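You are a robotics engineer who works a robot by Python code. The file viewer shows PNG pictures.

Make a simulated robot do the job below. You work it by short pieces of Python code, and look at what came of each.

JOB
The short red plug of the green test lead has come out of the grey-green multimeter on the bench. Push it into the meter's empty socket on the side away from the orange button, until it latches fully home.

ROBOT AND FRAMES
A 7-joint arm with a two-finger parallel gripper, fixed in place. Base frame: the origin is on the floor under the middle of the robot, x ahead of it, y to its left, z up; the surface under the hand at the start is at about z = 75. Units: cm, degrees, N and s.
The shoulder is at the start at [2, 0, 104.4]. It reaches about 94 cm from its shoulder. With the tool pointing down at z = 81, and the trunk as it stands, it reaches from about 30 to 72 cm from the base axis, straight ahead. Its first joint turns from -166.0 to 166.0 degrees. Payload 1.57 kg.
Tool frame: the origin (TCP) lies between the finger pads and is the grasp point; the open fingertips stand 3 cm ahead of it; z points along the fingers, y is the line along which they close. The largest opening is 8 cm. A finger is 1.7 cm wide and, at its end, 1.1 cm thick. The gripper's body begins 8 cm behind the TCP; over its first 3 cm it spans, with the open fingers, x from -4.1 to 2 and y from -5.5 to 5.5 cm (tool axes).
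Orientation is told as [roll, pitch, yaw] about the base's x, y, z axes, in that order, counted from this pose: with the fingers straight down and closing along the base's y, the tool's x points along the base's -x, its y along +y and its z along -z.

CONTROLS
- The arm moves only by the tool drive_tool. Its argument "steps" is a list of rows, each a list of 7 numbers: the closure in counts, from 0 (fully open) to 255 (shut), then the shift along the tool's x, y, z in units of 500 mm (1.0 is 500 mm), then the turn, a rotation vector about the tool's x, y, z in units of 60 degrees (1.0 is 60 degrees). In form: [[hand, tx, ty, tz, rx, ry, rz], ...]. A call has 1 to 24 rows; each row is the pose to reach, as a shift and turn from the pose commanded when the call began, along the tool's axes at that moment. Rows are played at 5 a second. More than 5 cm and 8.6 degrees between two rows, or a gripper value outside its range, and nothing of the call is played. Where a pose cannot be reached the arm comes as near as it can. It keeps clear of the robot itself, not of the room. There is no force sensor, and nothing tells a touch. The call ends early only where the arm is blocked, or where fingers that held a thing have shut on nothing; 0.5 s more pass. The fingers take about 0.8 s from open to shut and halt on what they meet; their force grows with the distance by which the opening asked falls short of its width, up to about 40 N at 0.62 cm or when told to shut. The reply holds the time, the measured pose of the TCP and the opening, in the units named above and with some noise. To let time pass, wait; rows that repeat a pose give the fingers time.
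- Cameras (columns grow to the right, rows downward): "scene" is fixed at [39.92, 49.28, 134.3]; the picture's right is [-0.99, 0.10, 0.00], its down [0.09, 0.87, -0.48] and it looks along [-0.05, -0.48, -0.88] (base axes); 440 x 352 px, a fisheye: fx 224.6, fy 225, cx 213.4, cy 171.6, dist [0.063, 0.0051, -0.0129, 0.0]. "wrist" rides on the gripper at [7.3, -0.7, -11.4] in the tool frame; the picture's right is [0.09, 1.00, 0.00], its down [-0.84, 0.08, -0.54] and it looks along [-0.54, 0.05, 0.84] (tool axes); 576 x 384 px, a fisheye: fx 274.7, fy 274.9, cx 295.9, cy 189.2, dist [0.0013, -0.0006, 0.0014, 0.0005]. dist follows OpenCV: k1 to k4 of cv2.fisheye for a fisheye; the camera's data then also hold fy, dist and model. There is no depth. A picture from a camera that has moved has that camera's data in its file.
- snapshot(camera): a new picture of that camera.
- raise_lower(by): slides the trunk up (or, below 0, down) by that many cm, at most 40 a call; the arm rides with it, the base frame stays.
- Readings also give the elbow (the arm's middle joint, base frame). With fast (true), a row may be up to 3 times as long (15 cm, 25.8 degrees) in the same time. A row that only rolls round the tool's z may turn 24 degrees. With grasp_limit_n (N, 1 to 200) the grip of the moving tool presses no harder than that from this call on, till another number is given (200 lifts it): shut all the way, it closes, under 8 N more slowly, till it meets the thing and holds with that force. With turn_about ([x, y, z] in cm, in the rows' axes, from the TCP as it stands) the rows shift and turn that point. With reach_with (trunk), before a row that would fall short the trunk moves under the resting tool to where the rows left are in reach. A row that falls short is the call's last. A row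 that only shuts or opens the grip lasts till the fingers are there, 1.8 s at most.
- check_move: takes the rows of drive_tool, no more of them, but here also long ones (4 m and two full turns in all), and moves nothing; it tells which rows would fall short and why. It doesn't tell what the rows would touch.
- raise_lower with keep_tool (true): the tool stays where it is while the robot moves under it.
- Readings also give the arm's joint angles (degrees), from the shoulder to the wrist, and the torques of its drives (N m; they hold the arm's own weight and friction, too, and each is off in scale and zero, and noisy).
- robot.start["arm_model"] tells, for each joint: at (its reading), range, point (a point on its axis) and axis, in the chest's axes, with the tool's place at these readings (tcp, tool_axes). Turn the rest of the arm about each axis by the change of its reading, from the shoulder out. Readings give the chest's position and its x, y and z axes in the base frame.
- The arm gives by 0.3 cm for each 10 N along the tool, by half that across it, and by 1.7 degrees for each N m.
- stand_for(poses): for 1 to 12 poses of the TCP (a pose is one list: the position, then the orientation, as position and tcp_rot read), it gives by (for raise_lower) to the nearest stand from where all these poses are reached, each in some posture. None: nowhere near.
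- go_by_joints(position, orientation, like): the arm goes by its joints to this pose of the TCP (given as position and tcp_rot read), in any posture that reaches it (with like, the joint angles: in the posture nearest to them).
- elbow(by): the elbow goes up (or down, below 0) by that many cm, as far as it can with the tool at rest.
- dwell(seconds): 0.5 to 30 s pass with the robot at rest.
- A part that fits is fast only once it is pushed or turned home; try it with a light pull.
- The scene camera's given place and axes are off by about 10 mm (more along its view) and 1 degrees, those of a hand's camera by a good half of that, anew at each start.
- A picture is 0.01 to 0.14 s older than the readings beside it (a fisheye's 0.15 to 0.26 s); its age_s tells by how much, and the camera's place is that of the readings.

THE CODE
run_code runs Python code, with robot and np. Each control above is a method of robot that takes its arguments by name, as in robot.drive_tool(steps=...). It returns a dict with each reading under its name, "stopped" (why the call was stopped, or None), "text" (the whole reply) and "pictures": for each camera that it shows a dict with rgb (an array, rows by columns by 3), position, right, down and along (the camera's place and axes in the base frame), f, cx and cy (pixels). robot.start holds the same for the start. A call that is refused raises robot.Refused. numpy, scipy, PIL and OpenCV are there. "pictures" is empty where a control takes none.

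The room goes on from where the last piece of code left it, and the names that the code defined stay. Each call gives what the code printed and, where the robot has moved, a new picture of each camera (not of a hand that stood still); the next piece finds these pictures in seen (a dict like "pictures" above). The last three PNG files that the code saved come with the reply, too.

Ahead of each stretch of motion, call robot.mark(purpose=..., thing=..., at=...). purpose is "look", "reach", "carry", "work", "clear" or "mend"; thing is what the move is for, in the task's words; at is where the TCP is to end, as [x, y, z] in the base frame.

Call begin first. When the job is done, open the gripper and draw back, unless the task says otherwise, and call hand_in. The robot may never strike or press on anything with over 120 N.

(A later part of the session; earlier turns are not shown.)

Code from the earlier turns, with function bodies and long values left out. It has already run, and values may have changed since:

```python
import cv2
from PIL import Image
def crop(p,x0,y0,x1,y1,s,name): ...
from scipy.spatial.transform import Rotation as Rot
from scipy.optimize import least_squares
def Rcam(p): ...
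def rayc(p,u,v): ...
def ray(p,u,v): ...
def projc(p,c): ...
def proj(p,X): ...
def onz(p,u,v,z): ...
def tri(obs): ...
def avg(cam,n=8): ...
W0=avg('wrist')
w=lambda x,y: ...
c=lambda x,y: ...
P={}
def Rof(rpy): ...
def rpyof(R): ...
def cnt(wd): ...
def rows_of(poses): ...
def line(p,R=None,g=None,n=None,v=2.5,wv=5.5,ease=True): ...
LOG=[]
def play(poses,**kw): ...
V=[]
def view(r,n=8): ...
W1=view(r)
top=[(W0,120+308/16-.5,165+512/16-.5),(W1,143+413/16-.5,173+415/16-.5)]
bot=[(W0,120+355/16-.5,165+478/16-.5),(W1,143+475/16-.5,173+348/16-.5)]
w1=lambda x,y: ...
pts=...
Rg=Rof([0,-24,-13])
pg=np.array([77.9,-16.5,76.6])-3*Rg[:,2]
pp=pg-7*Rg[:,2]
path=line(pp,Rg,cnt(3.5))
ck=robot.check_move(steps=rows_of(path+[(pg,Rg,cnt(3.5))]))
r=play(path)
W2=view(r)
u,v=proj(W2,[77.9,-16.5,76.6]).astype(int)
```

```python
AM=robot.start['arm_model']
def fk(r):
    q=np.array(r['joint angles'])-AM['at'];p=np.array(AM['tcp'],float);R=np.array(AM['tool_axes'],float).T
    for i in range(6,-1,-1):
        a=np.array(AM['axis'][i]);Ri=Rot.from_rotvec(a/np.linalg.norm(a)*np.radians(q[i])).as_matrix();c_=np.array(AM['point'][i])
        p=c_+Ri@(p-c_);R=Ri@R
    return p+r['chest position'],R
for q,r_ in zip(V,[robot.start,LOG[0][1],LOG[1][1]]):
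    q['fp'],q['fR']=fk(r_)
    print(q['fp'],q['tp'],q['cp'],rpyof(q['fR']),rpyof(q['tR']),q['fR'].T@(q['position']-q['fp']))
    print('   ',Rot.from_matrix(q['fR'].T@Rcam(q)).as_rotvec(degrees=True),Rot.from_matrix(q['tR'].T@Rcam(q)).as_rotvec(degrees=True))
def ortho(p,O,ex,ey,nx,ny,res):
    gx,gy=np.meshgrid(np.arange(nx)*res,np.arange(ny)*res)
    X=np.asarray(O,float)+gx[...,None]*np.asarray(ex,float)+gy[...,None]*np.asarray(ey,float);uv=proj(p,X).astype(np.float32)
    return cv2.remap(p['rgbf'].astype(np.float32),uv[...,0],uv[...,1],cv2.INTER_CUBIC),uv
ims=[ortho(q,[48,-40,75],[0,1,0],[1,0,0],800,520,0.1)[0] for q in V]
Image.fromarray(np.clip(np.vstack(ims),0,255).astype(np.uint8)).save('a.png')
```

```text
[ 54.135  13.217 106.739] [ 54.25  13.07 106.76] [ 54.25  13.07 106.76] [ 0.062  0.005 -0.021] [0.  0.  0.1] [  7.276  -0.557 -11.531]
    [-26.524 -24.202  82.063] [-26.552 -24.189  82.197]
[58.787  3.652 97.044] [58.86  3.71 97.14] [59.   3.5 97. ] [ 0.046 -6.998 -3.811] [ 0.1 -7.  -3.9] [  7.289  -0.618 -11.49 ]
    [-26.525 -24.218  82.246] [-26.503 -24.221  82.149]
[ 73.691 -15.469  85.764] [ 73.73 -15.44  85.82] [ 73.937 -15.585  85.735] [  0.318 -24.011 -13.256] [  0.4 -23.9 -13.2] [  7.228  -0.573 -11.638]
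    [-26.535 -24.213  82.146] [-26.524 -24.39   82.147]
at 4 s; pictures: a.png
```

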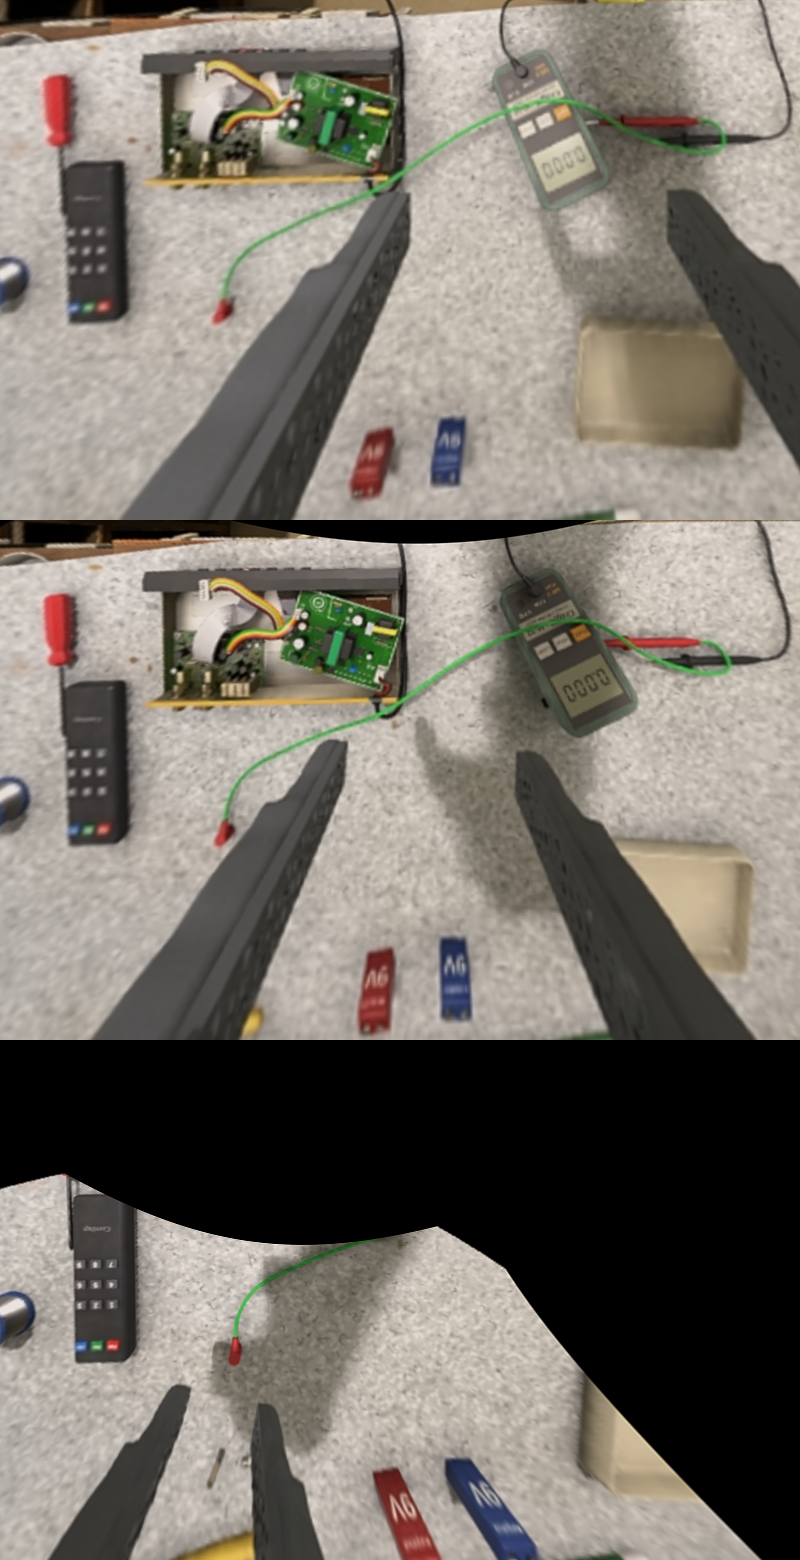

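```python
def prep(p,O,ex,ey,nx,ny,res,s1=1.0,s2=4.0):
    im,uv=ortho(p,O,ex,ey,nx,ny,res);g=np.log(np.maximum(im.mean(2),5))
    hp=cv2.GaussianBlur(g,(0,0),s1)-cv2.GaussianBlur(g,(0,0),s2)
    H,W=p['rgb'].shape[:2]
    sm=cv2.GaussianBlur(im,(0,0),1.0)
    ok=(uv[...,0]>3)&(uv[...,0]<W-4)&(uv[...,1]>3)&(uv[...,1]<H-4)
    return hp.astype(np.float32),ok,sm
def match(pa,pb,zb=75,res=0.1,h=14,sr=10,step=18,thr=0.7,O=(48,-45),n=(950,520)):
    O=np.array([*O,zb],float);out=[]
    A,oa,sa=prep(pa,O,[0,1,0],[1,0,0],*n,res);B,ob,sb=prep(pb,O,[0,1,0],[1,0,0],*n,res)
    f=lambda s:(s.mean(2)>85)&((s.max(2)-s.min(2))<0.22*s.mean(2))&(s[...,0]>s[...,2]+1)
    oa&=f(sa);ob&=f(sb)
    for y in range(h+sr,n[1]-h-sr,step):
        for x in range(h+sr,n[0]-h-sr,step):
            if oa[y-h:y+h+1,x-h:x+h+1].mean()<0.99 or ob[y-h:y+h+1,x-h:x+h+1].mean()<0.99: continue
            m=cv2.matchTemplate(B[y-h-sr:y+h+sr+1,x-h-sr:x+h+sr+1],A[y-h:y+h+1,x-h:x+h+1],cv2.TM_CCOEFF_NORMED)
            j,i=np.unravel_index(m.argmax(),m.shape)
            if m[j,i]<thr or min(i,j)==0 or max(i,j)==2*sr: continue
            dx=i-sr+0.5*(m[j,i-1]-m[j,i+1])/(m[j,i-1]-2*m[j,i]+m[j,i+1]);dy=j-sr+0.5*(m[j-1,i]-m[j+1,i])/(m[j-1,i]-2*m[j,i]+m[j+1,i])
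            out.append([*proj(pa,O+[y*res,x*res,0]),*proj(pb,O+[(y+dy)*res,(x+dx)*res,0])])
    return np.array(out).reshape(-1,4)
M={}
for a,b in((0,1),(0,2),(1,2)):
    M[a,b]=match(V[a],V[b]);print(a,b,len(M[a,b]))
tiles=[]
for q,cs in zip(V,[((214,155),(368,166)),((227,156),(355,165)),((253,157),(330,163))]):
    row=[]
    for (u,v) in cs:
        t=cv2.resize(q['rgbf'][v-14:v+22,u-18:u+18].astype(np.float32),None,fx=12,fy=12,interpolation=cv2.INTER_CUBIC);row.append(t)
    tiles.append(np.hstack(row))
Image.fromarray(np.clip(np.vstack(tiles)*1.25,0,255).astype(np.uint8)).save('a.png')
```

```text
0 1 450
0 2 203
1 2 222
at 4 s; pictures: a.png
```

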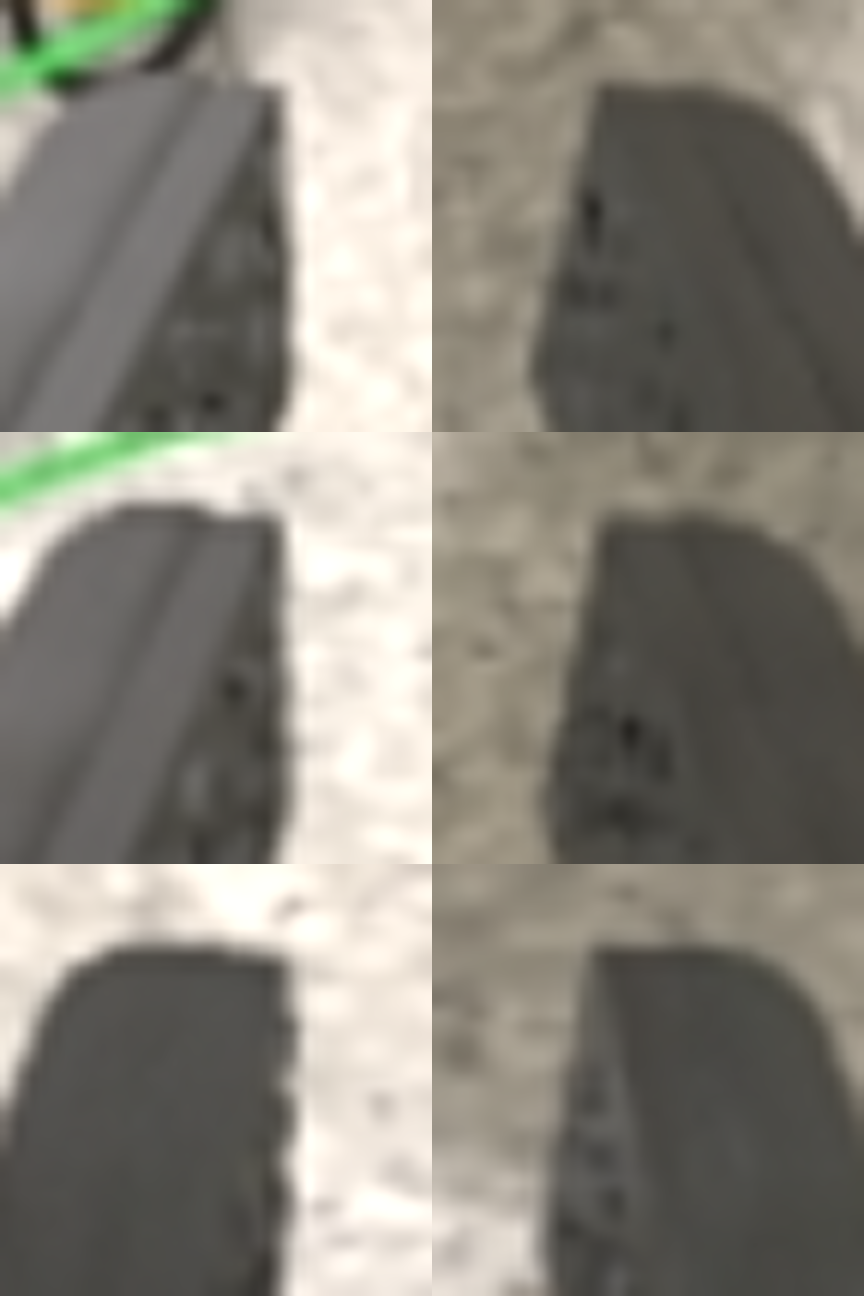

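```python
Rm0=Rot.from_rotvec([-26.528,-24.21,82.15],degrees=True).as_matrix();tm0=np.array([7.3,-0.6,-11.5])
FO=[(7.98,-1,1,219.1,148.0),(7.98,-1,-1,219.8,172.6),(7.98,1,1,363.3,158.7),(7.98,1,-1,357.75,182.75),(6.5,-1,1,232.1,148.6),(6.5,1,1,350.5,157.5),(6.5,1,-1,345.7,181.5),(6.5,-1,-1,232.8,173),(3.5,-1,1,258.75,150.2),(3.5,1,1,324.5,155.3),(3.5,1,-1,320.2,179.8)]
def raysc(p,uv):
    x=(uv[:,0]-p['cx'])/p['f']; y=(uv[:,1]-p['cy'])/p['fy']; td=np.hypot(x,y); k=p['dist']; t=td.copy()
    for _ in range(8): t=td/(1+k[0]*t**2+k[1]*t**4+k[2]*t**6+k[3]*t**8)
    s=np.sin(t)/np.maximum(td,1e-9);return np.stack([x*s,y*s,np.cos(t)],1)
def toolpose(q):
    R=Rot.from_matrix(Rcam(q)@Rm0.T).as_matrix();return q['position']-R@tm0,R
def mk(q,pos,R):
    o=dict(q);o['position']=pos;o['right'],o['down'],o['along']=R.T;return o
def cams(x):
    Rm=Rot.from_rotvec(x[3:6],degrees=True).as_matrix()@Rm0;tm=tm0+x[:3];out=[]
    for i,q in enumerate(V):
        p,R=toolpose(q);e=x[12+6*i:18+6*i];R2=Rot.from_rotvec(e[3:],degrees=True).as_matrix()@R
        o=mk(q,p+e[:3]+R@tm,R2@Rm);o['TR']=R2;o['TP']=o['position']-R2@tm;out.append(o)
    return out,tm,Rm
def resid(x,show=False):
    K,tm,Rm=cams(x);res=[];nb=np.array([x[10],x[11],1.]);Ob=np.array([65,0,75+x[6]])
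    for (a,b),m in M.items():
        if len(m)==0: continue
        d=raysc(K[a],m[:,:2])@Rcam(K[a]).T;X=K[a]['position']+d*(((Ob-K[a]['position'])@nb)/(d@nb))[:,None]
        e=proj(K[b],X)-m[:,2:]
        if show: print((a,b),len(m),np.median(np.abs(e),0))
        e=e/0.3;res.append((e/(1+(e**2).sum(1,keepdims=True)/4)**0.35).ravel())
    T=mk(V[0],tm,Rm);e=np.array([proj(T,[sx*(0.8+x[7]),sy*(w_/2+x[8]),3+x[9]])-[u,v] for w_,sy,sx,u,v in FO])
    if show: print('finger',e.T)
    res.append((e/np.array([[0.4,0.4 if f[2]>0 else 1.0] for f in FO])).ravel())
    res+=[x[:3]/0.4,x[3:6]/0.6,[x[6]/0.5,x[7]/0.1,x[8]/0.03,x[9]/0.05,x[10]/0.001,x[11]/0.001]]
    res.append((x[12:].reshape(-1,6)/[.04,.04,.04,.07,.07,.07]).ravel())
    return np.concatenate(res)
def solve():
    global K,tm,Rm,XB,TC,zb
    s=least_squares(resid,np.zeros(12+6*len(V)));XB=s.x;resid(XB,True);sd=np.sqrt(np.diag(np.linalg.inv(s.jac.T@s.jac)))
    print(XB[:12]);print(sd[:12]);print(XB[12:].reshape(-1,6))
    K,tm,Rm=cams(XB);TC=mk(V[0],tm,Rm);zb=75+XB[6]
    for k in K: print(k['TP'],rpyof(k['TR']),k['TP']-k['cp'])
solve()
print(tri([(K[0],120+308/16-.5,165+512/16-.5),(K[1],143+413/16-.5,173+415/16-.5),(K[2],263+538/16-.5,87+645/16-.5)]))
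print(tri([(K[0],120+355/16-.5,165+478/16-.5),(K[1],143+475/16-.5,173+348/16-.5),(K[2],263+555/16-.5,87+490/16-.5)]))
print(tri([(K[0],120+308/16-.5,165+402/16-.5),(K[1],143+405/16-.5,173+270/16-.5),(K[2],263+497/16-.5,87+352/16-.5)]))
```

```text
(0, 1) 450 [0.047 0.042]
(0, 2) 203 [0.091 0.066]
(1, 2) 222 [0.068 0.055]
finger [[ 0.037  0.402 -0.243 -0.334 -0.012  0.106 -0.224 -0.246  0.201 -0.013  0.311]
 [-0.371 -0.296  0.357 -0.124 -0.217  0.304  0.152  0.154 -0.078  0.039 -0.139]]
[-0.091  0.01   0.804 -0.839 -0.034 -0.168 -0.381 -0.011  0.061 -0.046 -0.001  0.   ]
[0.04  0.021 0.083 0.061 0.07  0.09  0.094 0.015 0.017 0.049 0.001 0.001]
[[ 0.065 -0.046 -0.017 -0.074 -0.172 -0.114]
 [-0.039  0.06   0.077 -0.001 -0.041 -0.051]
 [-0.026 -0.014 -0.058  0.022  0.209  0.221]]
[ 54.257  13.192 106.774] [-0.033 -0.168 -0.05 ] [0.007 0.122 0.014]
[58.765  3.678 97.118] [ 0.079 -7.033 -3.955] [-0.235  0.178  0.118]
[ 73.663 -15.415  85.822] [  0.29  -23.808 -13.02 ] [-0.274  0.17   0.087]
(array([ 78.207, -15.934,  76.372]), [0.07, 0.01, 0.05])
(array([ 78.571, -15.921,  74.917]), [0.06, 0.06, 0.04])
(array([ 77.014, -16.008,  75.54 ]), [0.01, 0.02, 0.01])
at 4 s; pictures: none, as the robot has not moved
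```

```python
def green_line(q,x0,y0,x1,y1):
    a=q['rgbf'];g=(a[...,1]-0.5*(a[...,0]+a[...,2]))/(a.mean(2)+10)
    return cv2.GaussianBlur(g.astype(np.float32),(0,0),0.8)
G=[green_line(k,0,0,0,0) for k in K]
from scipy.ndimage import map_coordinates as mc
def along(u,v,i=2,js=(0,1)):
    zs=np.arange(74,84,0.02);X=np.array([onz(K[i],u,v,z) for z in zs]);o=[]
    for j in js:
        uv=proj(K[j],X);s=mc(G[j],[uv[:,1],uv[:,0]],order=3);o.append(X[s.argmax()])
    return o
for v in range(105,55,-6):
    us=np.arange(280,330,0.05);u=us[mc(G[2],[np.full_like(us,v),us],order=3).argmax()];print(v,round(u,1),along(u,v))
for u in range(325,460,20):
    vs=np.arange(0,60,0.05);v=vs[mc(G[2],[vs,np.full_like(vs,u)],order=3).argmax()];print(u,round(v,1),along(u,v))
def persp(k,X,half=2.0,n=480,up=(0,0,1)):
    d=np.asarray(X,float)-k['position'];d/=np.linalg.norm(d);ex=np.cross(d,up);ex/=np.linalg.norm(ex);ey=np.cross(d,ex)
    gx,gy=np.meshgrid(np.linspace(-half,half,n),np.linspace(-half,half,n))
    uv=proj(k,X+gx[...,None]*ex+gy[...,None]*ey)
    return np.stack([mc(k['rgbf'][...,c_],[uv[...,1],uv[...,0]],order=3) for c_ in range(3)],-1)
def save(a,name,gam=1.0): Image.fromarray((255*np.clip(a/255,0,1)**gam).astype(np.uint8)).save(name)
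save(np.hstack([persp(k,np.array([78,-15.95,75.5])) for k in K]),'a.png',0.8)
```

```text
105 293.3 [array([ 76.638, -15.985,  75.54 ]), array([ 76.734, -16.002,  75.42 ])]
99 292.4 [array([ 76.269, -16.015,  75.22 ]), array([ 76.269, -16.015,  75.22 ])]
93 292.4 [array([ 75.747, -15.94 ,  75.12 ]), array([ 75.762, -15.943,  75.1  ])]
87 293.8 [array([ 75.179, -15.755,  75.12 ]), array([ 75.179, -15.755,  75.12 ])]
81 295.8 [array([ 74.621, -15.522,  75.14 ]), array([ 74.635, -15.525,  75.12 ])]
75 298.3 [array([ 74.148, -15.274,  75.06 ]), array([ 74.174, -15.278,  75.02 ])]
69 301.7 [array([ 73.716, -14.969,  74.94 ]), array([ 73.68 , -14.965,  75.   ])]
63 306.2 [array([ 73.287, -14.589,  74.84 ]), array([ 73.229, -14.584,  74.94 ])]
57 311.9 [array([ 72.815, -14.131,  74.84 ]), array([ 72.882, -14.135,  74.72 ])]
325 47.1 [array([ 72.128, -13.134,  74.74 ]), array([ 72.169, -13.132,  74.66 ])]
345 37.0 [array([ 71.289, -11.724,  74.98 ]), array([ 71.394, -11.7  ,  74.76 ])]
365 28.1 [array([ 70.593, -10.37 ,  75.1  ]), array([ 70.794, -10.286,  74.64 ])]
385 20.0 [array([69.922, -9.058, 75.24 ]), array([69.914, -9.063, 75.26 ])]
405 13.0 [array([69.307, -7.773, 75.4  ]), array([69.389, -7.699, 75.18 ])]
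425 7.2 [array([68.608, -6.65 , 75.94 ]), array([68.942, -6.245, 74.96 ])]
445 2.5 [array([68.033, -5.466, 76.26 ]), array([68.697, -4.419, 74.14 ])]
at 4 s; pictures: a.png
```

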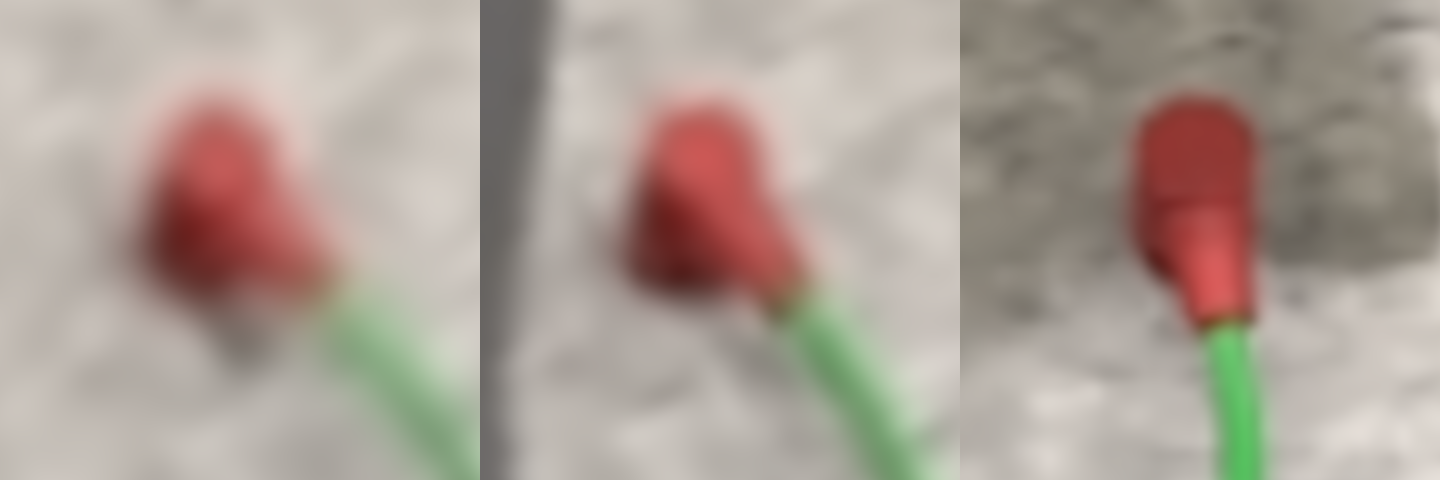

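```python
def alpha_map(k,X,half,kk=0.25):
    u,v=np.round(proj(k,X)).astype(int);x0,y0=u-half,v-half
    a=k['rgbf'][y0:y0+2*half,x0:x0+2*half]
    red=(a[...,0]-a[...,1])>22;grn=(a[...,1]-a[...,0])>6
    m=cv2.dilate((red|grn).astype(np.uint8),np.ones((3,3),np.uint8))
    q=(0.8*a[...,1]+0.2*a[...,2]-kk*a[...,0])
    bg=cv2.inpaint(np.clip(q,0,255).astype(np.uint8),m,3,cv2.INPAINT_TELEA).astype(float)
    al=np.clip(1-q/bg,0,1)*m;wt=1-cv2.dilate(grn.astype(np.uint8),np.ones((2,2),np.uint8))
    return dict(al=al,wt=wt,x0=x0,y0=y0,a=a)
AL=[alpha_map(k,[78,-15.95,75.5],h) for k,h in zip(K,(10,12,20))]
print(AL[2]['a'][8:34:2,20].round());print(AL[1]['a'][12,6:20].round())
save(np.vstack([np.hstack([cv2.resize(A_['a'].astype(np.float32),(480,480),interpolation=cv2.INTER_NEAREST) for A_ in AL]),np.hstack([cv2.resize(np.repeat((A_['al']*255)[...,None],3,2).astype(np.float32),(480,480),interpolation=cv2.INTER_NEAREST) for A_ in AL])]),'a.png')
Xb=tri([(K[0],255+293/9-.5,55+257/9-.5),(K[1],336+380/8-.5,23+181/8-.5)])[0];print(Xb)
save(np.hstack([persp(K[0],Xb,3,600),persp(K[1],Xb,3,600)*2.4]),'b.png',0.9)
```

```text
[[129. 150. 120.]
 [112. 125.  91.]
 [106.  51.  34.]
 [176.  59.  56.]
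 [188.  60.  57.]
 [188.  62.  60.]
 [172.  57.  54.]
 [159.  56.  53.]
 [128.  38.  36.]
 [126.  40.  38.]
 [125.  39.  35.]
 [127.  38.  34.]
 [127.  38.  34.]]
[[181. 172. 163.]
 [183. 163. 155.]
 [182. 136. 130.]
 [170.  89.  85.]
 [175.  70.  67.]
 [161.  56.  53.]
 [125.  38.  36.]
 [ 95.  28.  26.]
 [ 75.  21.  19.]
 [ 73.  28.  26.]
 [ 84.  52.  48.]
 [132. 113. 108.]
 [152. 142. 136.]
 [166. 158. 151.]]
[54.406 12.596 79.253]
at 4 s; pictures: a.png, b.png
```

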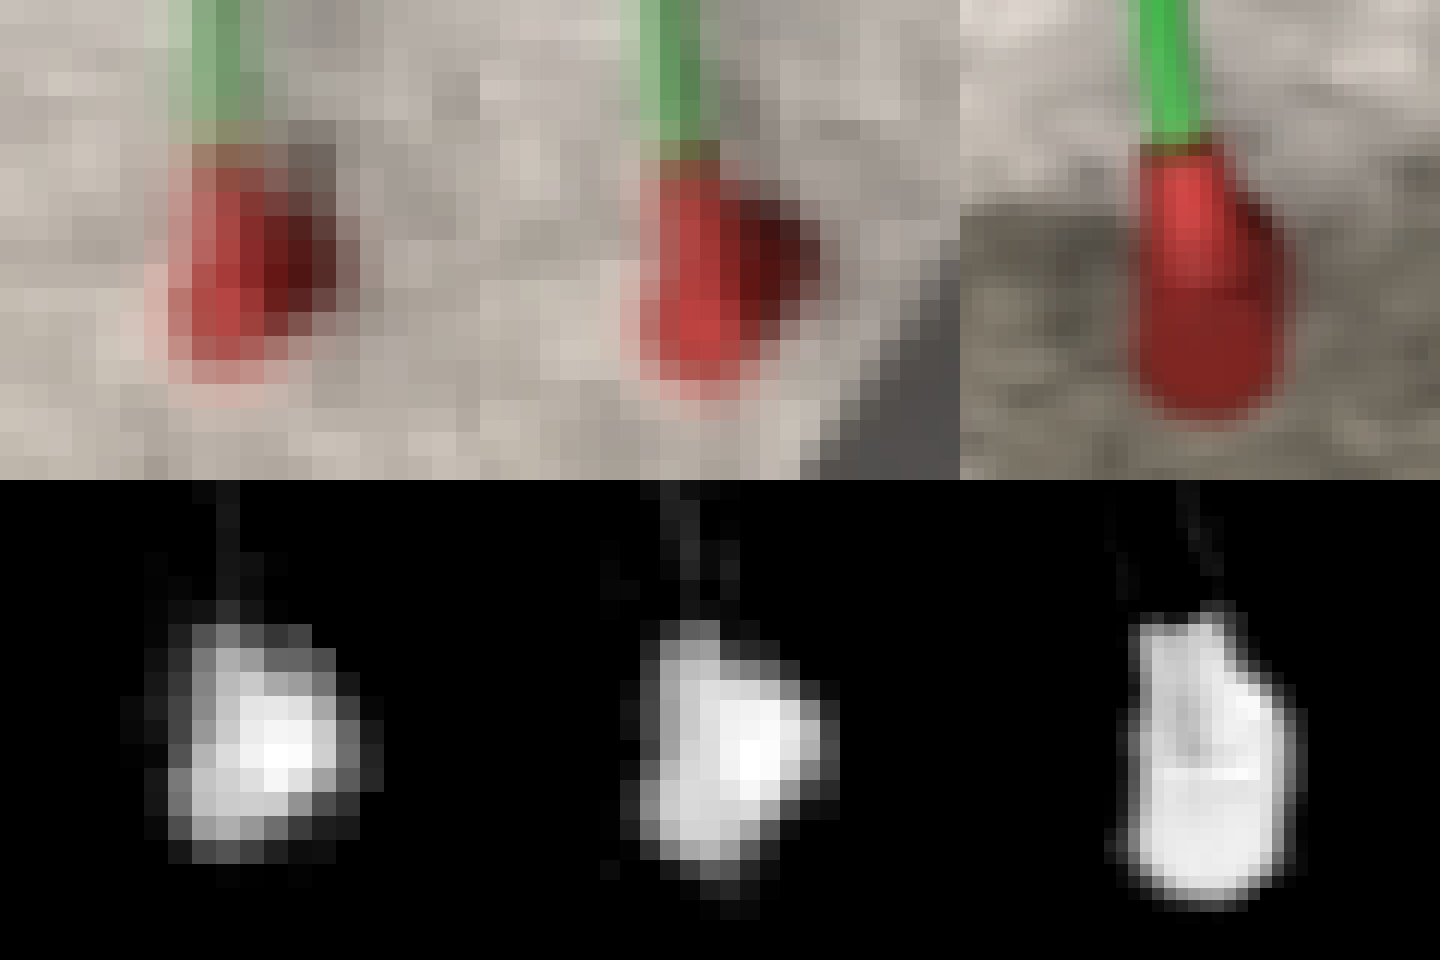

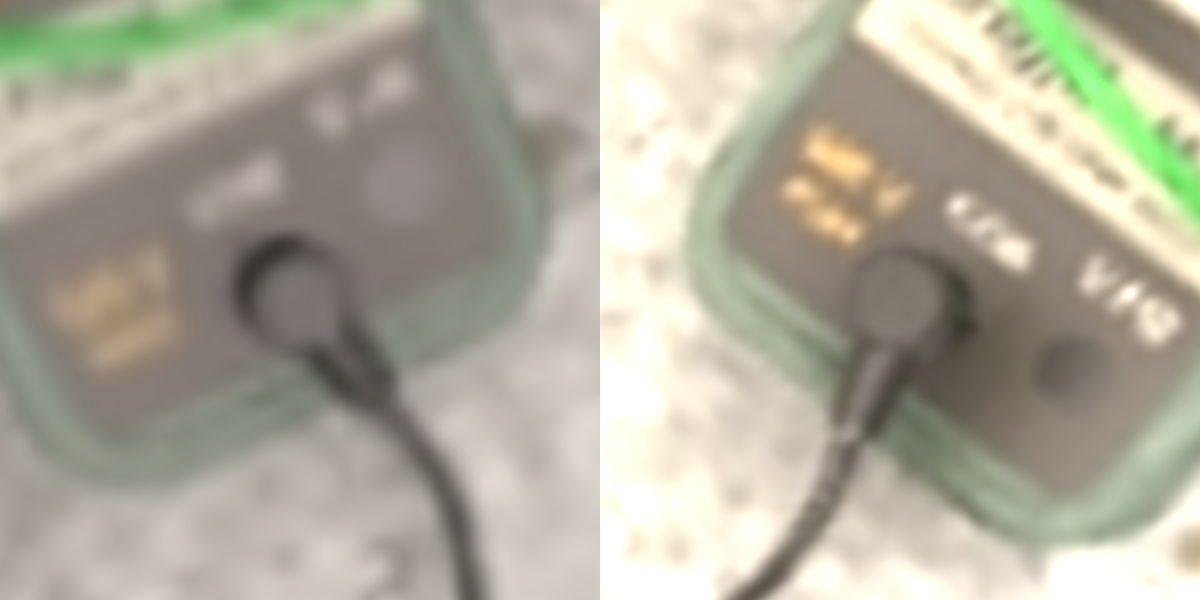

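```python
def frustum(o,d,p0,ax,L,ra,rb):
    # rays o+t d against a capped cone; returns t, normal
    w_=o-p0;wa=w_@ax;da=d@ax;wp=w_-wa*ax;dp=d-da[:,None]*ax;k=(rb-ra)/L;r0=ra+k*wa
    A=(dp*dp).sum(1)-(k*da)**2;B=2*(dp@wp-r0*k*da);C=wp@wp-r0*r0;D=B*B-4*A*C
    T=np.full(len(d),np.inf);N=np.zeros_like(d);sq=np.sqrt(np.maximum(D,0))
    for sg in(-1,1):
        t=(-B+sg*sq)/(2*A);h=wa+t*da;ok=(D>0)&(h>=0)&(h<=L)&(t<T)
        T[ok]=t[ok];q=wp+t[ok,None]*dp[ok];q/=np.linalg.norm(q,axis=1,keepdims=True);N[ok]=(q-k*ax)/np.sqrt(1+k*k)
    for h,rr,sg in((0,ra,-1),(L,rb,1)):
        t=(h-wa)/da;q=wp+t[:,None]*dp;ok=((q*q).sum(1)<rr*rr)&(t<T);T[ok]=t[ok];N[ok]=sg*ax
    return T,N
def plug_parts(top,R,sh):
    # R columns: forward (away from lead), left, up
    r1,h1,r2,L,hc,c1,ra,rb=sh;f,l,u=R.T
    return [(top,-u,h1,r1,r1),(top-u*h1,-u,L-h1,r2,r2),(top-u*hc-f*0.3,-f,c1-0.3,ra,rb),(top-u*hc-f*c1,-f,0.8,0.175,0.175)]
def mkpatch(k,X,half,ss=5):
    u,v=np.round(proj(k,X)).astype(int);x0,y0=u-half,v-half;n=2*half
    a=k['rgbf'][y0:y0+n,x0:x0+n]
    red=(a[...,0]-a[...,1])>20;grn=(a[...,1]-a[...,0])>4
    m=cv2.dilate((red|grn).astype(np.uint8),np.ones((3,3),np.uint8))
    bg=cv2.inpaint(np.clip(a,0,255).astype(np.uint8),m,2,cv2.INPAINT_TELEA).astype(float)
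    g=(np.arange(n*ss)+.5)/ss-.5;gx,gy=np.meshgrid(g+x0,g+y0)
    d=raysc(k,np.stack([gx.ravel(),gy.ravel()],1))
    wt=cv2.dilate(red.astype(np.uint8),np.ones((5,5),np.uint8))>0
    return dict(a=a,bg=bg,dc=d,n=n,ss=ss,wt=wt,x0=x0,y0=y0)
def render(pt,k,parts,sig,gam=1.0,extra=None):
    d=pt['dc']@Rcam(k).T;o=k['position'];T=np.full(len(d),np.inf);N=np.zeros_like(d);I=np.full(len(d),-1)
    for i,pp_ in enumerate(parts):
        t,n_=frustum(o,d,*pp_);b=t<T;T[b]=t[b];N[b]=n_[b];I[b]=i
    n,ss=pt['n'],pt['ss']
    def dn(z): return cv2.resize(cv2.GaussianBlur(z.reshape(n*ss,n*ss).astype(np.float32),(0,0),sig*ss),(n,n),interpolation=cv2.INTER_AREA)
    rd=(I>=0)&(I<3);gr=I==3
    B=[rd*1.,rd*N[:,0],rd*N[:,1],rd*N[:,2],(I==2)*1.,(I==1)*1.,gr*1.,gr*N[:,1]]
    if extra is not None: B+=[rd*extra*np.maximum(N[:,2],0)]
    B=np.stack([dn(b) for b in B],-1);al=B[...,0]+B[...,6]
    y=pt['a']-(1-al)[...,None]*pt['bg'];wt=pt['wt'];Bw=B[wt].astype(float);nb=B.shape[-1]
    # red parts keep one hue
    cr=np.array([1,.31,.29]);cg=np.array([.38,1,.42]);cols=[cr]*6+[cg]*2+[cr]*(nb-8)
    A=np.stack([(Bw[:,j,None]*cols[j]).ravel() for j in range(nb)],1)
    reg=np.diag([0.01,.1,.1,.05,.5,1,.01,.2]+[.1]*(nb-8))
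    c_=np.linalg.lstsq(np.vstack([A,reg]),np.r_[y[wt].ravel(),np.zeros(nb)],rcond=None)[0]
    img=(1-al)[...,None]*pt['bg']+sum(B[...,j,None]*cols[j]*c_[j] for j in range(nb))
    return img,(img-pt['a'])[wt].ravel()
PT=[mkpatch(k,[78,-15.95,75.5],h,ss) for k,h,ss in zip(K,(9,11,18),(9,8,5))]
ex2=np.repeat((np.arange(36*5)+.5)/5-.5+PT[2]['y0']<120.8,36*5)*1.
EX=[None,None,ex2]
sh0=np.array([0.52,0.95,0.41,1.8,0.45,1.38,0.40,0.25]);shs=np.array([0.05,0.2,0.05,0.5,0.15,0.15,0.06,0.05])
def pres(x,ret=False):
    R=Rot.from_euler('xyz',x[3:6]*20,degrees=True).as_matrix();out=[];ims=[]
    for i,(pt,k) in enumerate(zip(PT,K)):
        off=np.zeros(3) if i==len(PT)-1 else k['right']*x[15+2*i]+k['down']*x[16+2*i]
        im,e=render(pt,k,plug_parts(x[:3]+off,R,x[6:14]),x[14],extra=EX[i]);out.append(e/12);ims.append(im)
    if ret: return ims
    return np.concatenate(out+[(x[6:14]-sh0)/shs,x[15:]/0.03])
def gn(f,x,h=0.02,it=15):
    lam=1.;e=f(x)
    for _ in range(it):
        J=np.stack([(f(x+h*v)-f(x-h*v))/(2*h) for v in np.eye(len(x))],1);H=J.T@J
        for _ in range(6):
            x2=x-np.linalg.solve(H+lam*np.eye(len(x))*20,J.T@e);e2=f(x2)
            if e2@e2<e@e: x,e=x2,e2;lam/=3;break
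            lam*=5
        else: break
    return x,e@e,np.sqrt(np.diag(np.linalg.inv(H)))
import time
for pit in (0,-25):
    t0=time.time();x,cst,sd=gn(pres,np.r_[78.2,-15.93,76.37,0,pit/20,3/20,sh0,0.6,np.zeros(4)],it=10)
    print(cst,x[:3],x[3:6]*20,x[6:],'\n sd',sd[:3],sd[3:6]*20,sd[6:14],time.time()-t0)
ims=pres(x,True)
up=lambda a:cv2.resize(a.astype(np.float32),(440,440),interpolation=cv2.INTER_CUBIC)
save(np.vstack([np.hstack([up(p['a']) for p in PT]),np.hstack([up(i) for i in ims])]),'a.png')
```

```text
852.3085962561811 [ 78.242 -15.957  76.31 ] [ -0.732 -14.291   1.096] [ 0.518  1.536  0.392  1.706  0.478  1.413  0.392  0.257  0.893  0.033 -0.049  0.003 -0.013] 
 sd [0.019 0.005 0.02 ] [0.409 0.466 0.258] [0.003 0.031 0.048 0.186 0.018 0.012 0.011 0.006] 21.798844814300537
838.5419269659952 [ 78.314 -15.971  76.245] [ -0.525 -13.96    0.992] [ 0.517  0.972  0.53   1.501  0.472  1.429  0.374  0.262  0.896 -0.001 -0.064 -0.032 -0.018] 
 sd [0.019 0.005 0.02 ] [0.39  0.537 0.285] [0.004 0.089 0.007 0.026 0.018 0.012 0.012 0.005] 16.43911385536194
at 4 s; pictures: a.png
```

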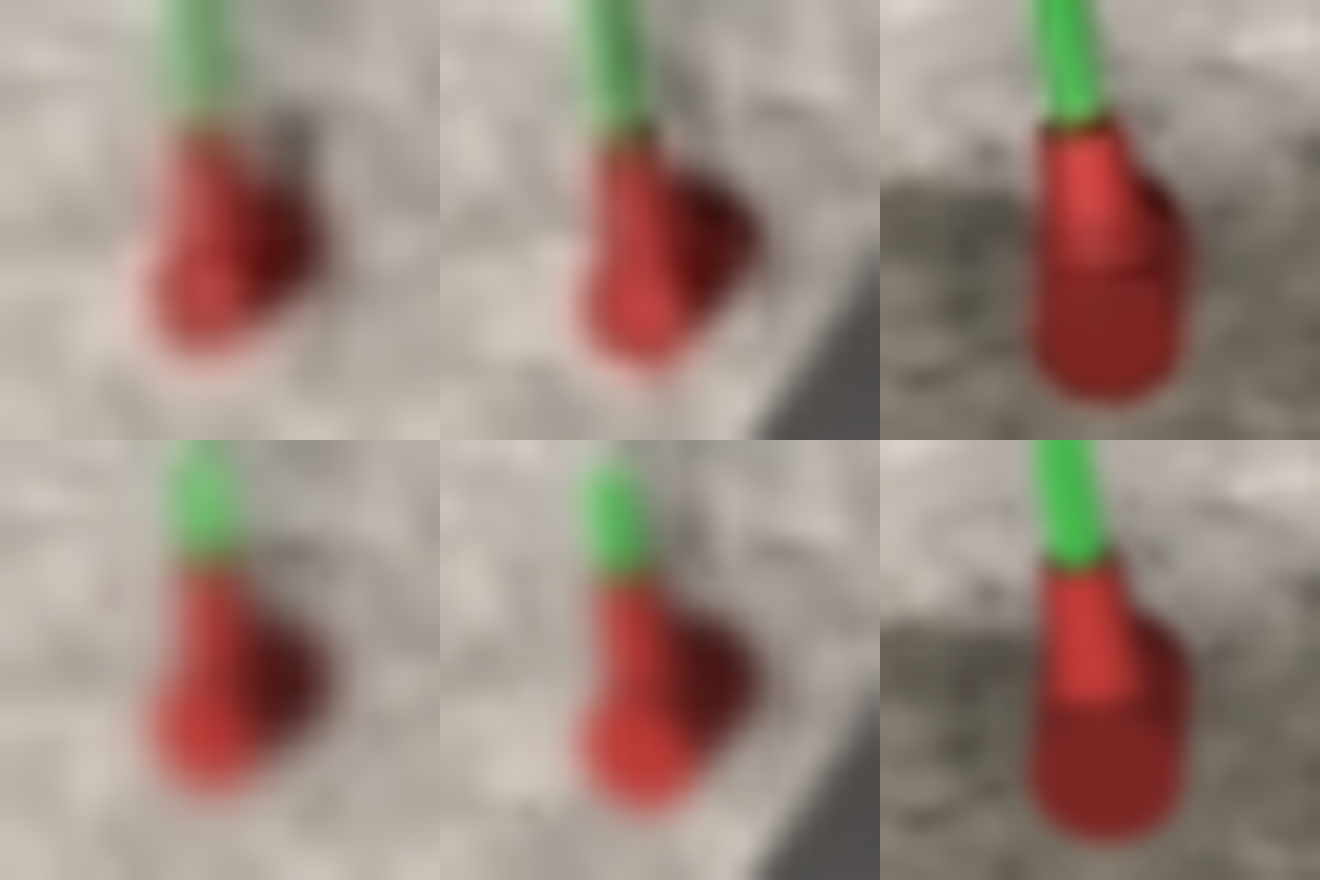

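```python
def kk(o): return [(K[[id(q) for q in V].index(id(p))],u,v) for p,u,v in o]
for k_,o in pts.items():
    P[k_],e=tri(kk(o));print(k_,P[k_],e)
A=np.array([P[k_] for k_ in P if k_.startswith('lcd')]+[P['sock']]);m=A.mean(0);n=np.linalg.svd(A-m)[2][2];n*=np.sign(n[2]);print(n,np.degrees(np.arccos(n[2])),np.degrees(np.arctan2(-n[1],-n[0])))
def mframe(az,tilt): return Rot.from_euler('yz',[-tilt,az],degrees=True).as_matrix()   # columns: up the face, left, normal
def face(k,O,F,res=0.02,ext=(-3,11,-2,5.5),h=0):
    return ortho(k,O+F[:,0]*ext[1]+F[:,1]*ext[3]+F[:,2]*h,-F[:,1],-F[:,0],int((ext[3]-ext[2])/res),int((ext[1]-ext[0])/res),res)[0]
S=P['sock'].copy()
def fcost(x,ids=(0,1)):
    F=mframe(x[1]*10,x[2]*10);O=S+[0,0,x[0]];o=[];ms=[]
    for i in ids:
        im=face(K[i],O,F,0.05,(0.5,10,-0.8,3.9));g=np.log(im.mean(2));hp=cv2.GaussianBlur(g,(0,0),1.5)-cv2.GaussianBlur(g,(0,0),6);o.append(hp)
    s=10-np.arange(o[0].shape[0])*0.05;mk_=((s>5.7)|(s<2.2))
    a,b=o[0][mk_].ravel(),o[1][mk_].ravel();return (a/a.std()-b/b.std())
x,cst,sd=gn(fcost,np.array([0,2.5,1.6]),0.03);print(x,cst,sd)
FM=mframe(x[1]*10,x[2]*10);S=S+[0,0,x[0]]
for k_ in P: print(k_,(P[k_]-S)@FM)
save(np.hstack([face(K[0],S,FM,0.0125),face(K[1],S,FM,0.0125)*1.8]),'a.png')
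```

```text
lcd_b(-y) [61.647 13.509 79.984] [0.01, 0.01]
lcd_b(+y) [59.61  17.687 79.918] [0.0, 0.0]
lcd_t(+y) [62.29  18.974 81.113] [0.0, 0.0]
lcd_t(-y) [64.352 14.828 81.118] [0.04, 0.04]
orange [57.949 16.218 79.673] [0.02, 0.02]
mid [58.707 14.683 79.589] [0.0, 0.0]
white [59.45  13.122 79.632] [0.02, 0.02]
sock [55.806 11.506 78.324] [0.0, 0.0]
blk [54.406 12.596 79.253] [0.04, 0.04]
[-0.382  0.043  0.923] 22.609425657708396 -6.488599842370913
[-0.343  2.436  1.88 ] 2171.0369 [0.008 0.003 0.01 ]
lcd_bl(-y) [ 6.719 -0.857  2.36 ]
lcd_b(+y) [ 6.318  4.062 -0.105]
lcd_t(+y) [9.517 4.129 0.068]
lcd_t(-y) [ 9.678 -0.498  0.019]
orange [4.233 3.409 0.346]
mid [4.26  1.698 0.248]
white [ 4.305 -0.031  0.278]
label [0.58  2.847 2.419]
blk [-0.371  1.57   1.47 ]
lcd_b(-y) [ 6.465 -0.585 -0.085]
sock [0.11  0.    0.324]
at 4 s; pictures: a.png
```

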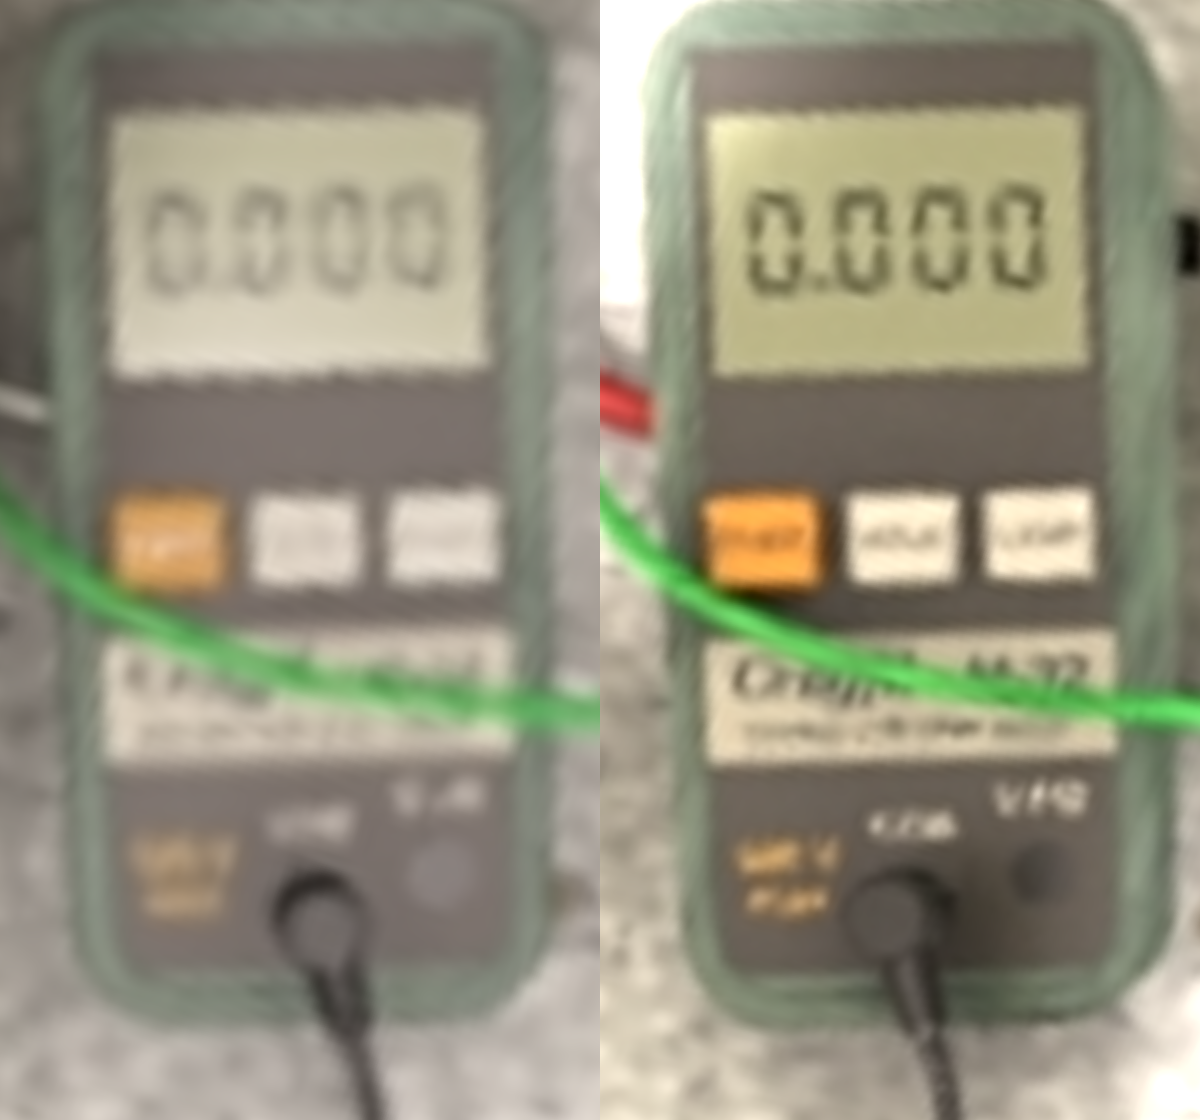

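```python
Tp=np.array([78.28,-15.96,76.28]);Rp=Rot.from_euler('xyz',[-0.6,-14.1,1.0],degrees=True).as_matrix()
off=K[-1]['TP']-K[-1]['cp']
for pit in(-22,-23,-24,-25,-26,-27,-28):
    Rg=Rof([-0.6,pit,1]);pg=Tp-0.8*Rp[:,2]-0.15*Rp[:,0]-2.95*Rg[:,2]
    ck=robot.check_move(steps=rows_of(line(pg-off,Rg,cnt(2.6))));print(pit,pg,ck['text'])
```

```text
-22 [ 77.224 -15.956  78.203] every row is in reach
-23 [ 77.177 -15.957  78.183] every row is in reach
-24 [ 77.129 -15.958  78.162] every row is in reach
-25 [ 77.083 -15.958  78.141] every row is in reach
-26 [ 77.036 -15.959  78.119] every row is in reach
-27 [ 76.99  -15.96   78.096] every row is in reach
-28 [ 76.944 -15.961  78.072] every row is in reach
at 4 s; pictures: scene, wrist
```

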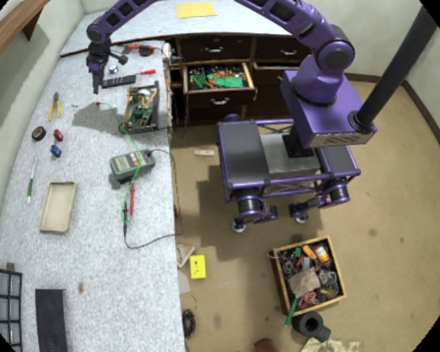

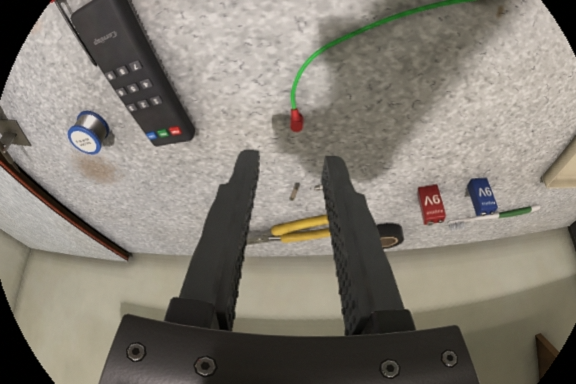

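```python
Rg=Rof([-0.6,-24,1]);pg=Tp-0.8*Rp[:,2]-0.15*Rp[:,0]-2.95*Rg[:,2]
robot.mark(purpose='reach',thing='short red plug of the green test lead',at=[round(float(v),1) for v in pg])
r=play(line(pg-off-2*Rg[:,2],Rg,cnt(2.6),n=6))
W3=view(r,12)
def addview(pairs):
    i=len(V)-1;Kx,_,_=cams(np.r_[XB,np.zeros(12+6*len(V)-len(XB))])
    for j in pairs: M[i,j]=match(Kx[i],Kx[j],zb,sr=6)
    solve()
addview([0,1,2])
PT.append(mkpatch(K[3],[78,-15.95,75.5],24,4));EX.append(None)
im,e=render(PT[3],K[3],plug_parts(Tp,Rp,[0.518,1.5,0.392,1.7,0.475,1.42,0.385,0.26]),0.8)
save(np.hstack([up(PT[3]['a']),up(im)]),'a.png',0.8)
crop(W3,240,100,340,200,10,'b.png')
```

```text
time_s: 6.1
position: [76.49, -16.1, 80.11]
tcp_rot: [-0.4, -24.1, 0.7]
gripper_width: 2.48
joint angles: [15.5, 68.6, 4.2, 50.1, 3.2, 37.9, -17.5]
joint torques: [-0.77, -24.53, 0.72, -5.47, 0.06, -0.24, 0.03]
elbow: [35.56, -9.14, 114.45]
joints allow a turn about the tool's z of: [210.0, -180.0]
trunk travel left (down, up): [-5.9, 5.6]
chest position: [-0.09, -0.02, 104.38]
chest axes: [[1.0, 0.0, 0.0001], [0.0, 1.0, 0.0], [-0.0001, 0.0, 1.0]]
cmd [ 76.589 -16.121  79.903] [ -0.6 -24.    1. ] stopped None
(0, 1) 450 [0.048 0.041]
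(0, 2) 203 [0.092 0.065]
(1, 2) 222 [0.069 0.057]
(3, 0) 110 [0.044 0.049]
(3, 1) 119 [0.054 0.04 ]
(3, 2) 122 [0.071 0.047]
finger [[ 0.157  0.508 -0.369 -0.491  0.026  0.071 -0.293 -0.221  0.063  0.143  0.428]
 [-0.382 -0.279  0.377 -0.093 -0.227  0.329  0.187  0.169 -0.09   0.073 -0.094]]
[-0.017 -0.011  0.705 -0.885 -0.128 -0.213 -0.042 -0.005  0.082 -0.062 -0.001 -0.   ]
[0.039 0.019 0.081 0.054 0.065 0.081 0.081 0.015 0.017 0.048 0.001 0.001]
[[ 0.072 -0.082 -0.057 -0.096 -0.118 -0.158]
 [-0.033  0.08   0.111 -0.013  0.015 -0.1  ]
 [-0.064  0.105  0.094  0.036  0.266  0.156]
 [ 0.025 -0.102 -0.148 -0.004 -0.158  0.166]]
[ 54.254  13.146 106.727] [-0.056 -0.114 -0.094] [ 0.004  0.076 -0.033]
[58.762  3.688 97.144] [ 0.063 -6.978 -4.003] [-0.238  0.188  0.144]
[ 73.616 -15.306  85.962] [  0.291 -23.75  -13.085] [-0.321  0.279  0.227]
[ 76.641 -16.15   79.944] [ -0.382 -24.216   0.804] [ 0.052 -0.029  0.041]
at 6 s; pictures: scene, wrist, a.png, b.png
```

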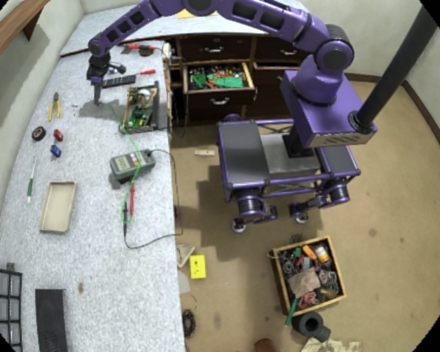

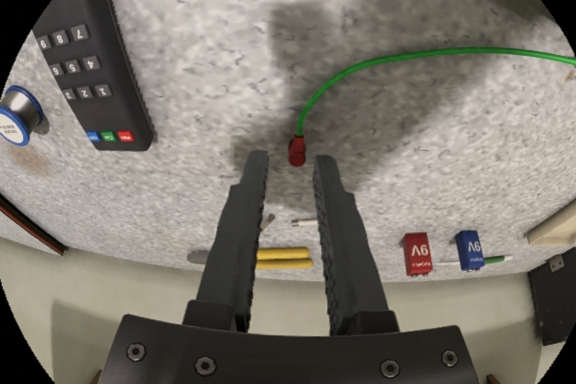

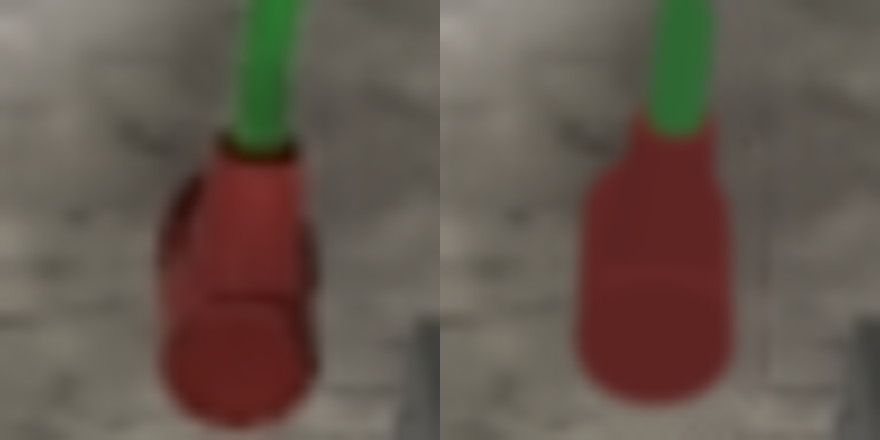

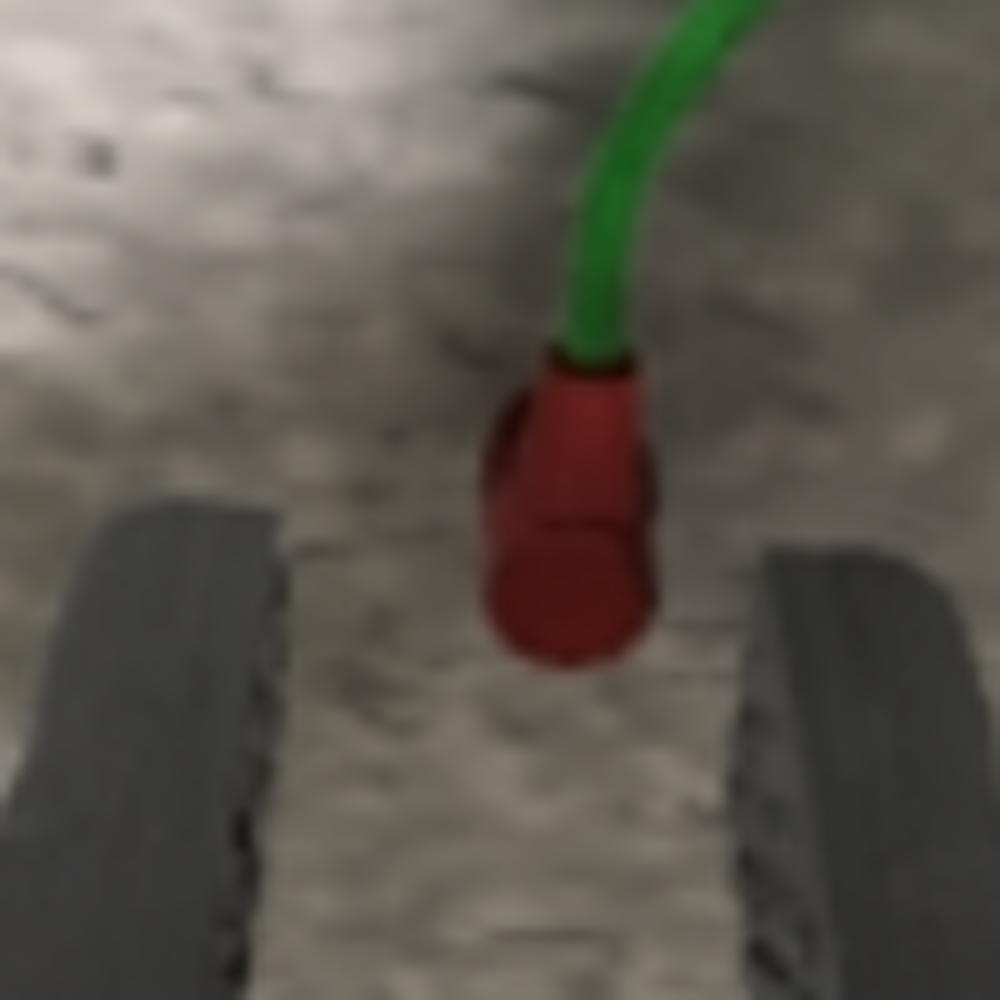

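```python
SP=np.array([.09,.09,.09,.18,.18,.18])
_res0=resid
def resid(x,show=False):
    e=_res0(x,show);n_=len(x)-12;e[-n_:]=(x[12:].reshape(-1,6)/SP).ravel();return e
solve()
def pres(x,ret=False):
    R=Rot.from_euler('xyz',x[3:6]*20,degrees=True).as_matrix();out=[];ims=[]
    for i,(pt,k) in enumerate(zip(PT,K)):
        off=np.zeros(3) if i==len(PT)-1 else k['right']*x[16+2*i]+k['down']*x[17+2*i]
        im,e=render(pt,k,plug_parts(x[:3]+off,R,x[6:14]),x[14] if i<2 else x[15],extra=EX[i]);out.append(e/(12 if i<3 else 7));ims.append(im)
    if ret: return ims
    return np.concatenate(out+[(x[6:14]-sh0)/shs,x[16:]/0.02])
sh0=np.array([0.52,1.5,0.39,1.7,0.47,1.42,0.385,0.26])
t0=tri([(K[0],120+308/16-.5,165+512/16-.5),(K[1],143+413/16-.5,173+415/16-.5),(K[2],263+538/16-.5,87+645/16-.5),(K[3],296.3,159.3)]);print(t0)
x,cst,sd=gn(pres,np.r_[t0[0],0,-14/20,1/20,sh0,0.9,0.7,np.zeros(6)],it=10)
print(cst,x[:3],x[3:6]*20,x[6:],'\n sd',sd[:3],sd[3:6]*20,sd[6:14],zb)
ims=pres(x,True);XP=x.copy()
up=lambda a:cv2.resize(a.astype(np.float32),(380,380),interpolation=cv2.INTER_CUBIC)
save(np.vstack([np.hstack([up(p['a']) for p in PT]),np.hstack([up(i) for i in ims])]),'a.png',0.8)
```

```text
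(0, 1) 450 [0.046 0.041]
(0, 2) 203 [0.093 0.064]
(1, 2) 222 [0.068 0.056]
(3, 0) 110 [0.043 0.048]
(3, 1) 119 [0.051 0.04 ]
(3, 2) 122 [0.067 0.046]
finger [[-0.019  0.369 -0.197 -0.28  -0.034  0.122 -0.199 -0.247  0.251 -0.065  0.273]
 [-0.321 -0.24   0.306 -0.166 -0.175  0.26   0.116  0.203 -0.051  0.009 -0.16 ]]
[-0.101  0.009  0.851 -0.867 -0.066 -0.135 -0.163 -0.013  0.054 -0.037 -0.001 -0.   ]
[0.048 0.035 0.09  0.105 0.105 0.126 0.111 0.015 0.018 0.049 0.001 0.001]
[[ 0.137 -0.079 -0.031 -0.102 -0.117 -0.116]
 [-0.005  0.087  0.133 -0.031  0.018 -0.057]
 [-0.102  0.12   0.081 -0.003  0.28   0.209]
 [-0.029 -0.128 -0.178 -0.014 -0.196  0.228]]
[ 54.318  13.154 106.753] [-0.061 -0.113 -0.053] [ 0.068  0.084 -0.007]
[58.789  3.699 97.165] [ 0.045 -6.977 -3.957] [-0.211  0.199  0.165]
[ 73.578 -15.286  85.949] [  0.246 -23.745 -13.014] [-0.358  0.299  0.213]
[ 76.59  -16.166  79.921] [ -0.394 -24.254   0.871] [ 0.001 -0.045  0.018]
(array([ 78.086, -15.825,  76.526]), [0.07, 0.02, 0.05, 0.02])
2146.4063535536834 [ 78.087 -15.822  76.541] [ -1.183 -15.186   0.851] [ 0.511  1.599  0.39   1.686  0.425  1.401  0.372  0.265  0.879  0.801  0.043 -0.064  0.013 -0.032  0.003 -0.027] 
 sd [0.012 0.002 0.01 ] [0.14  0.288 0.12 ] [0.001 0.014 0.05  0.5   0.009 0.007 0.006 0.003] 74.83667613817258
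at 6 s; pictures: a.png
```

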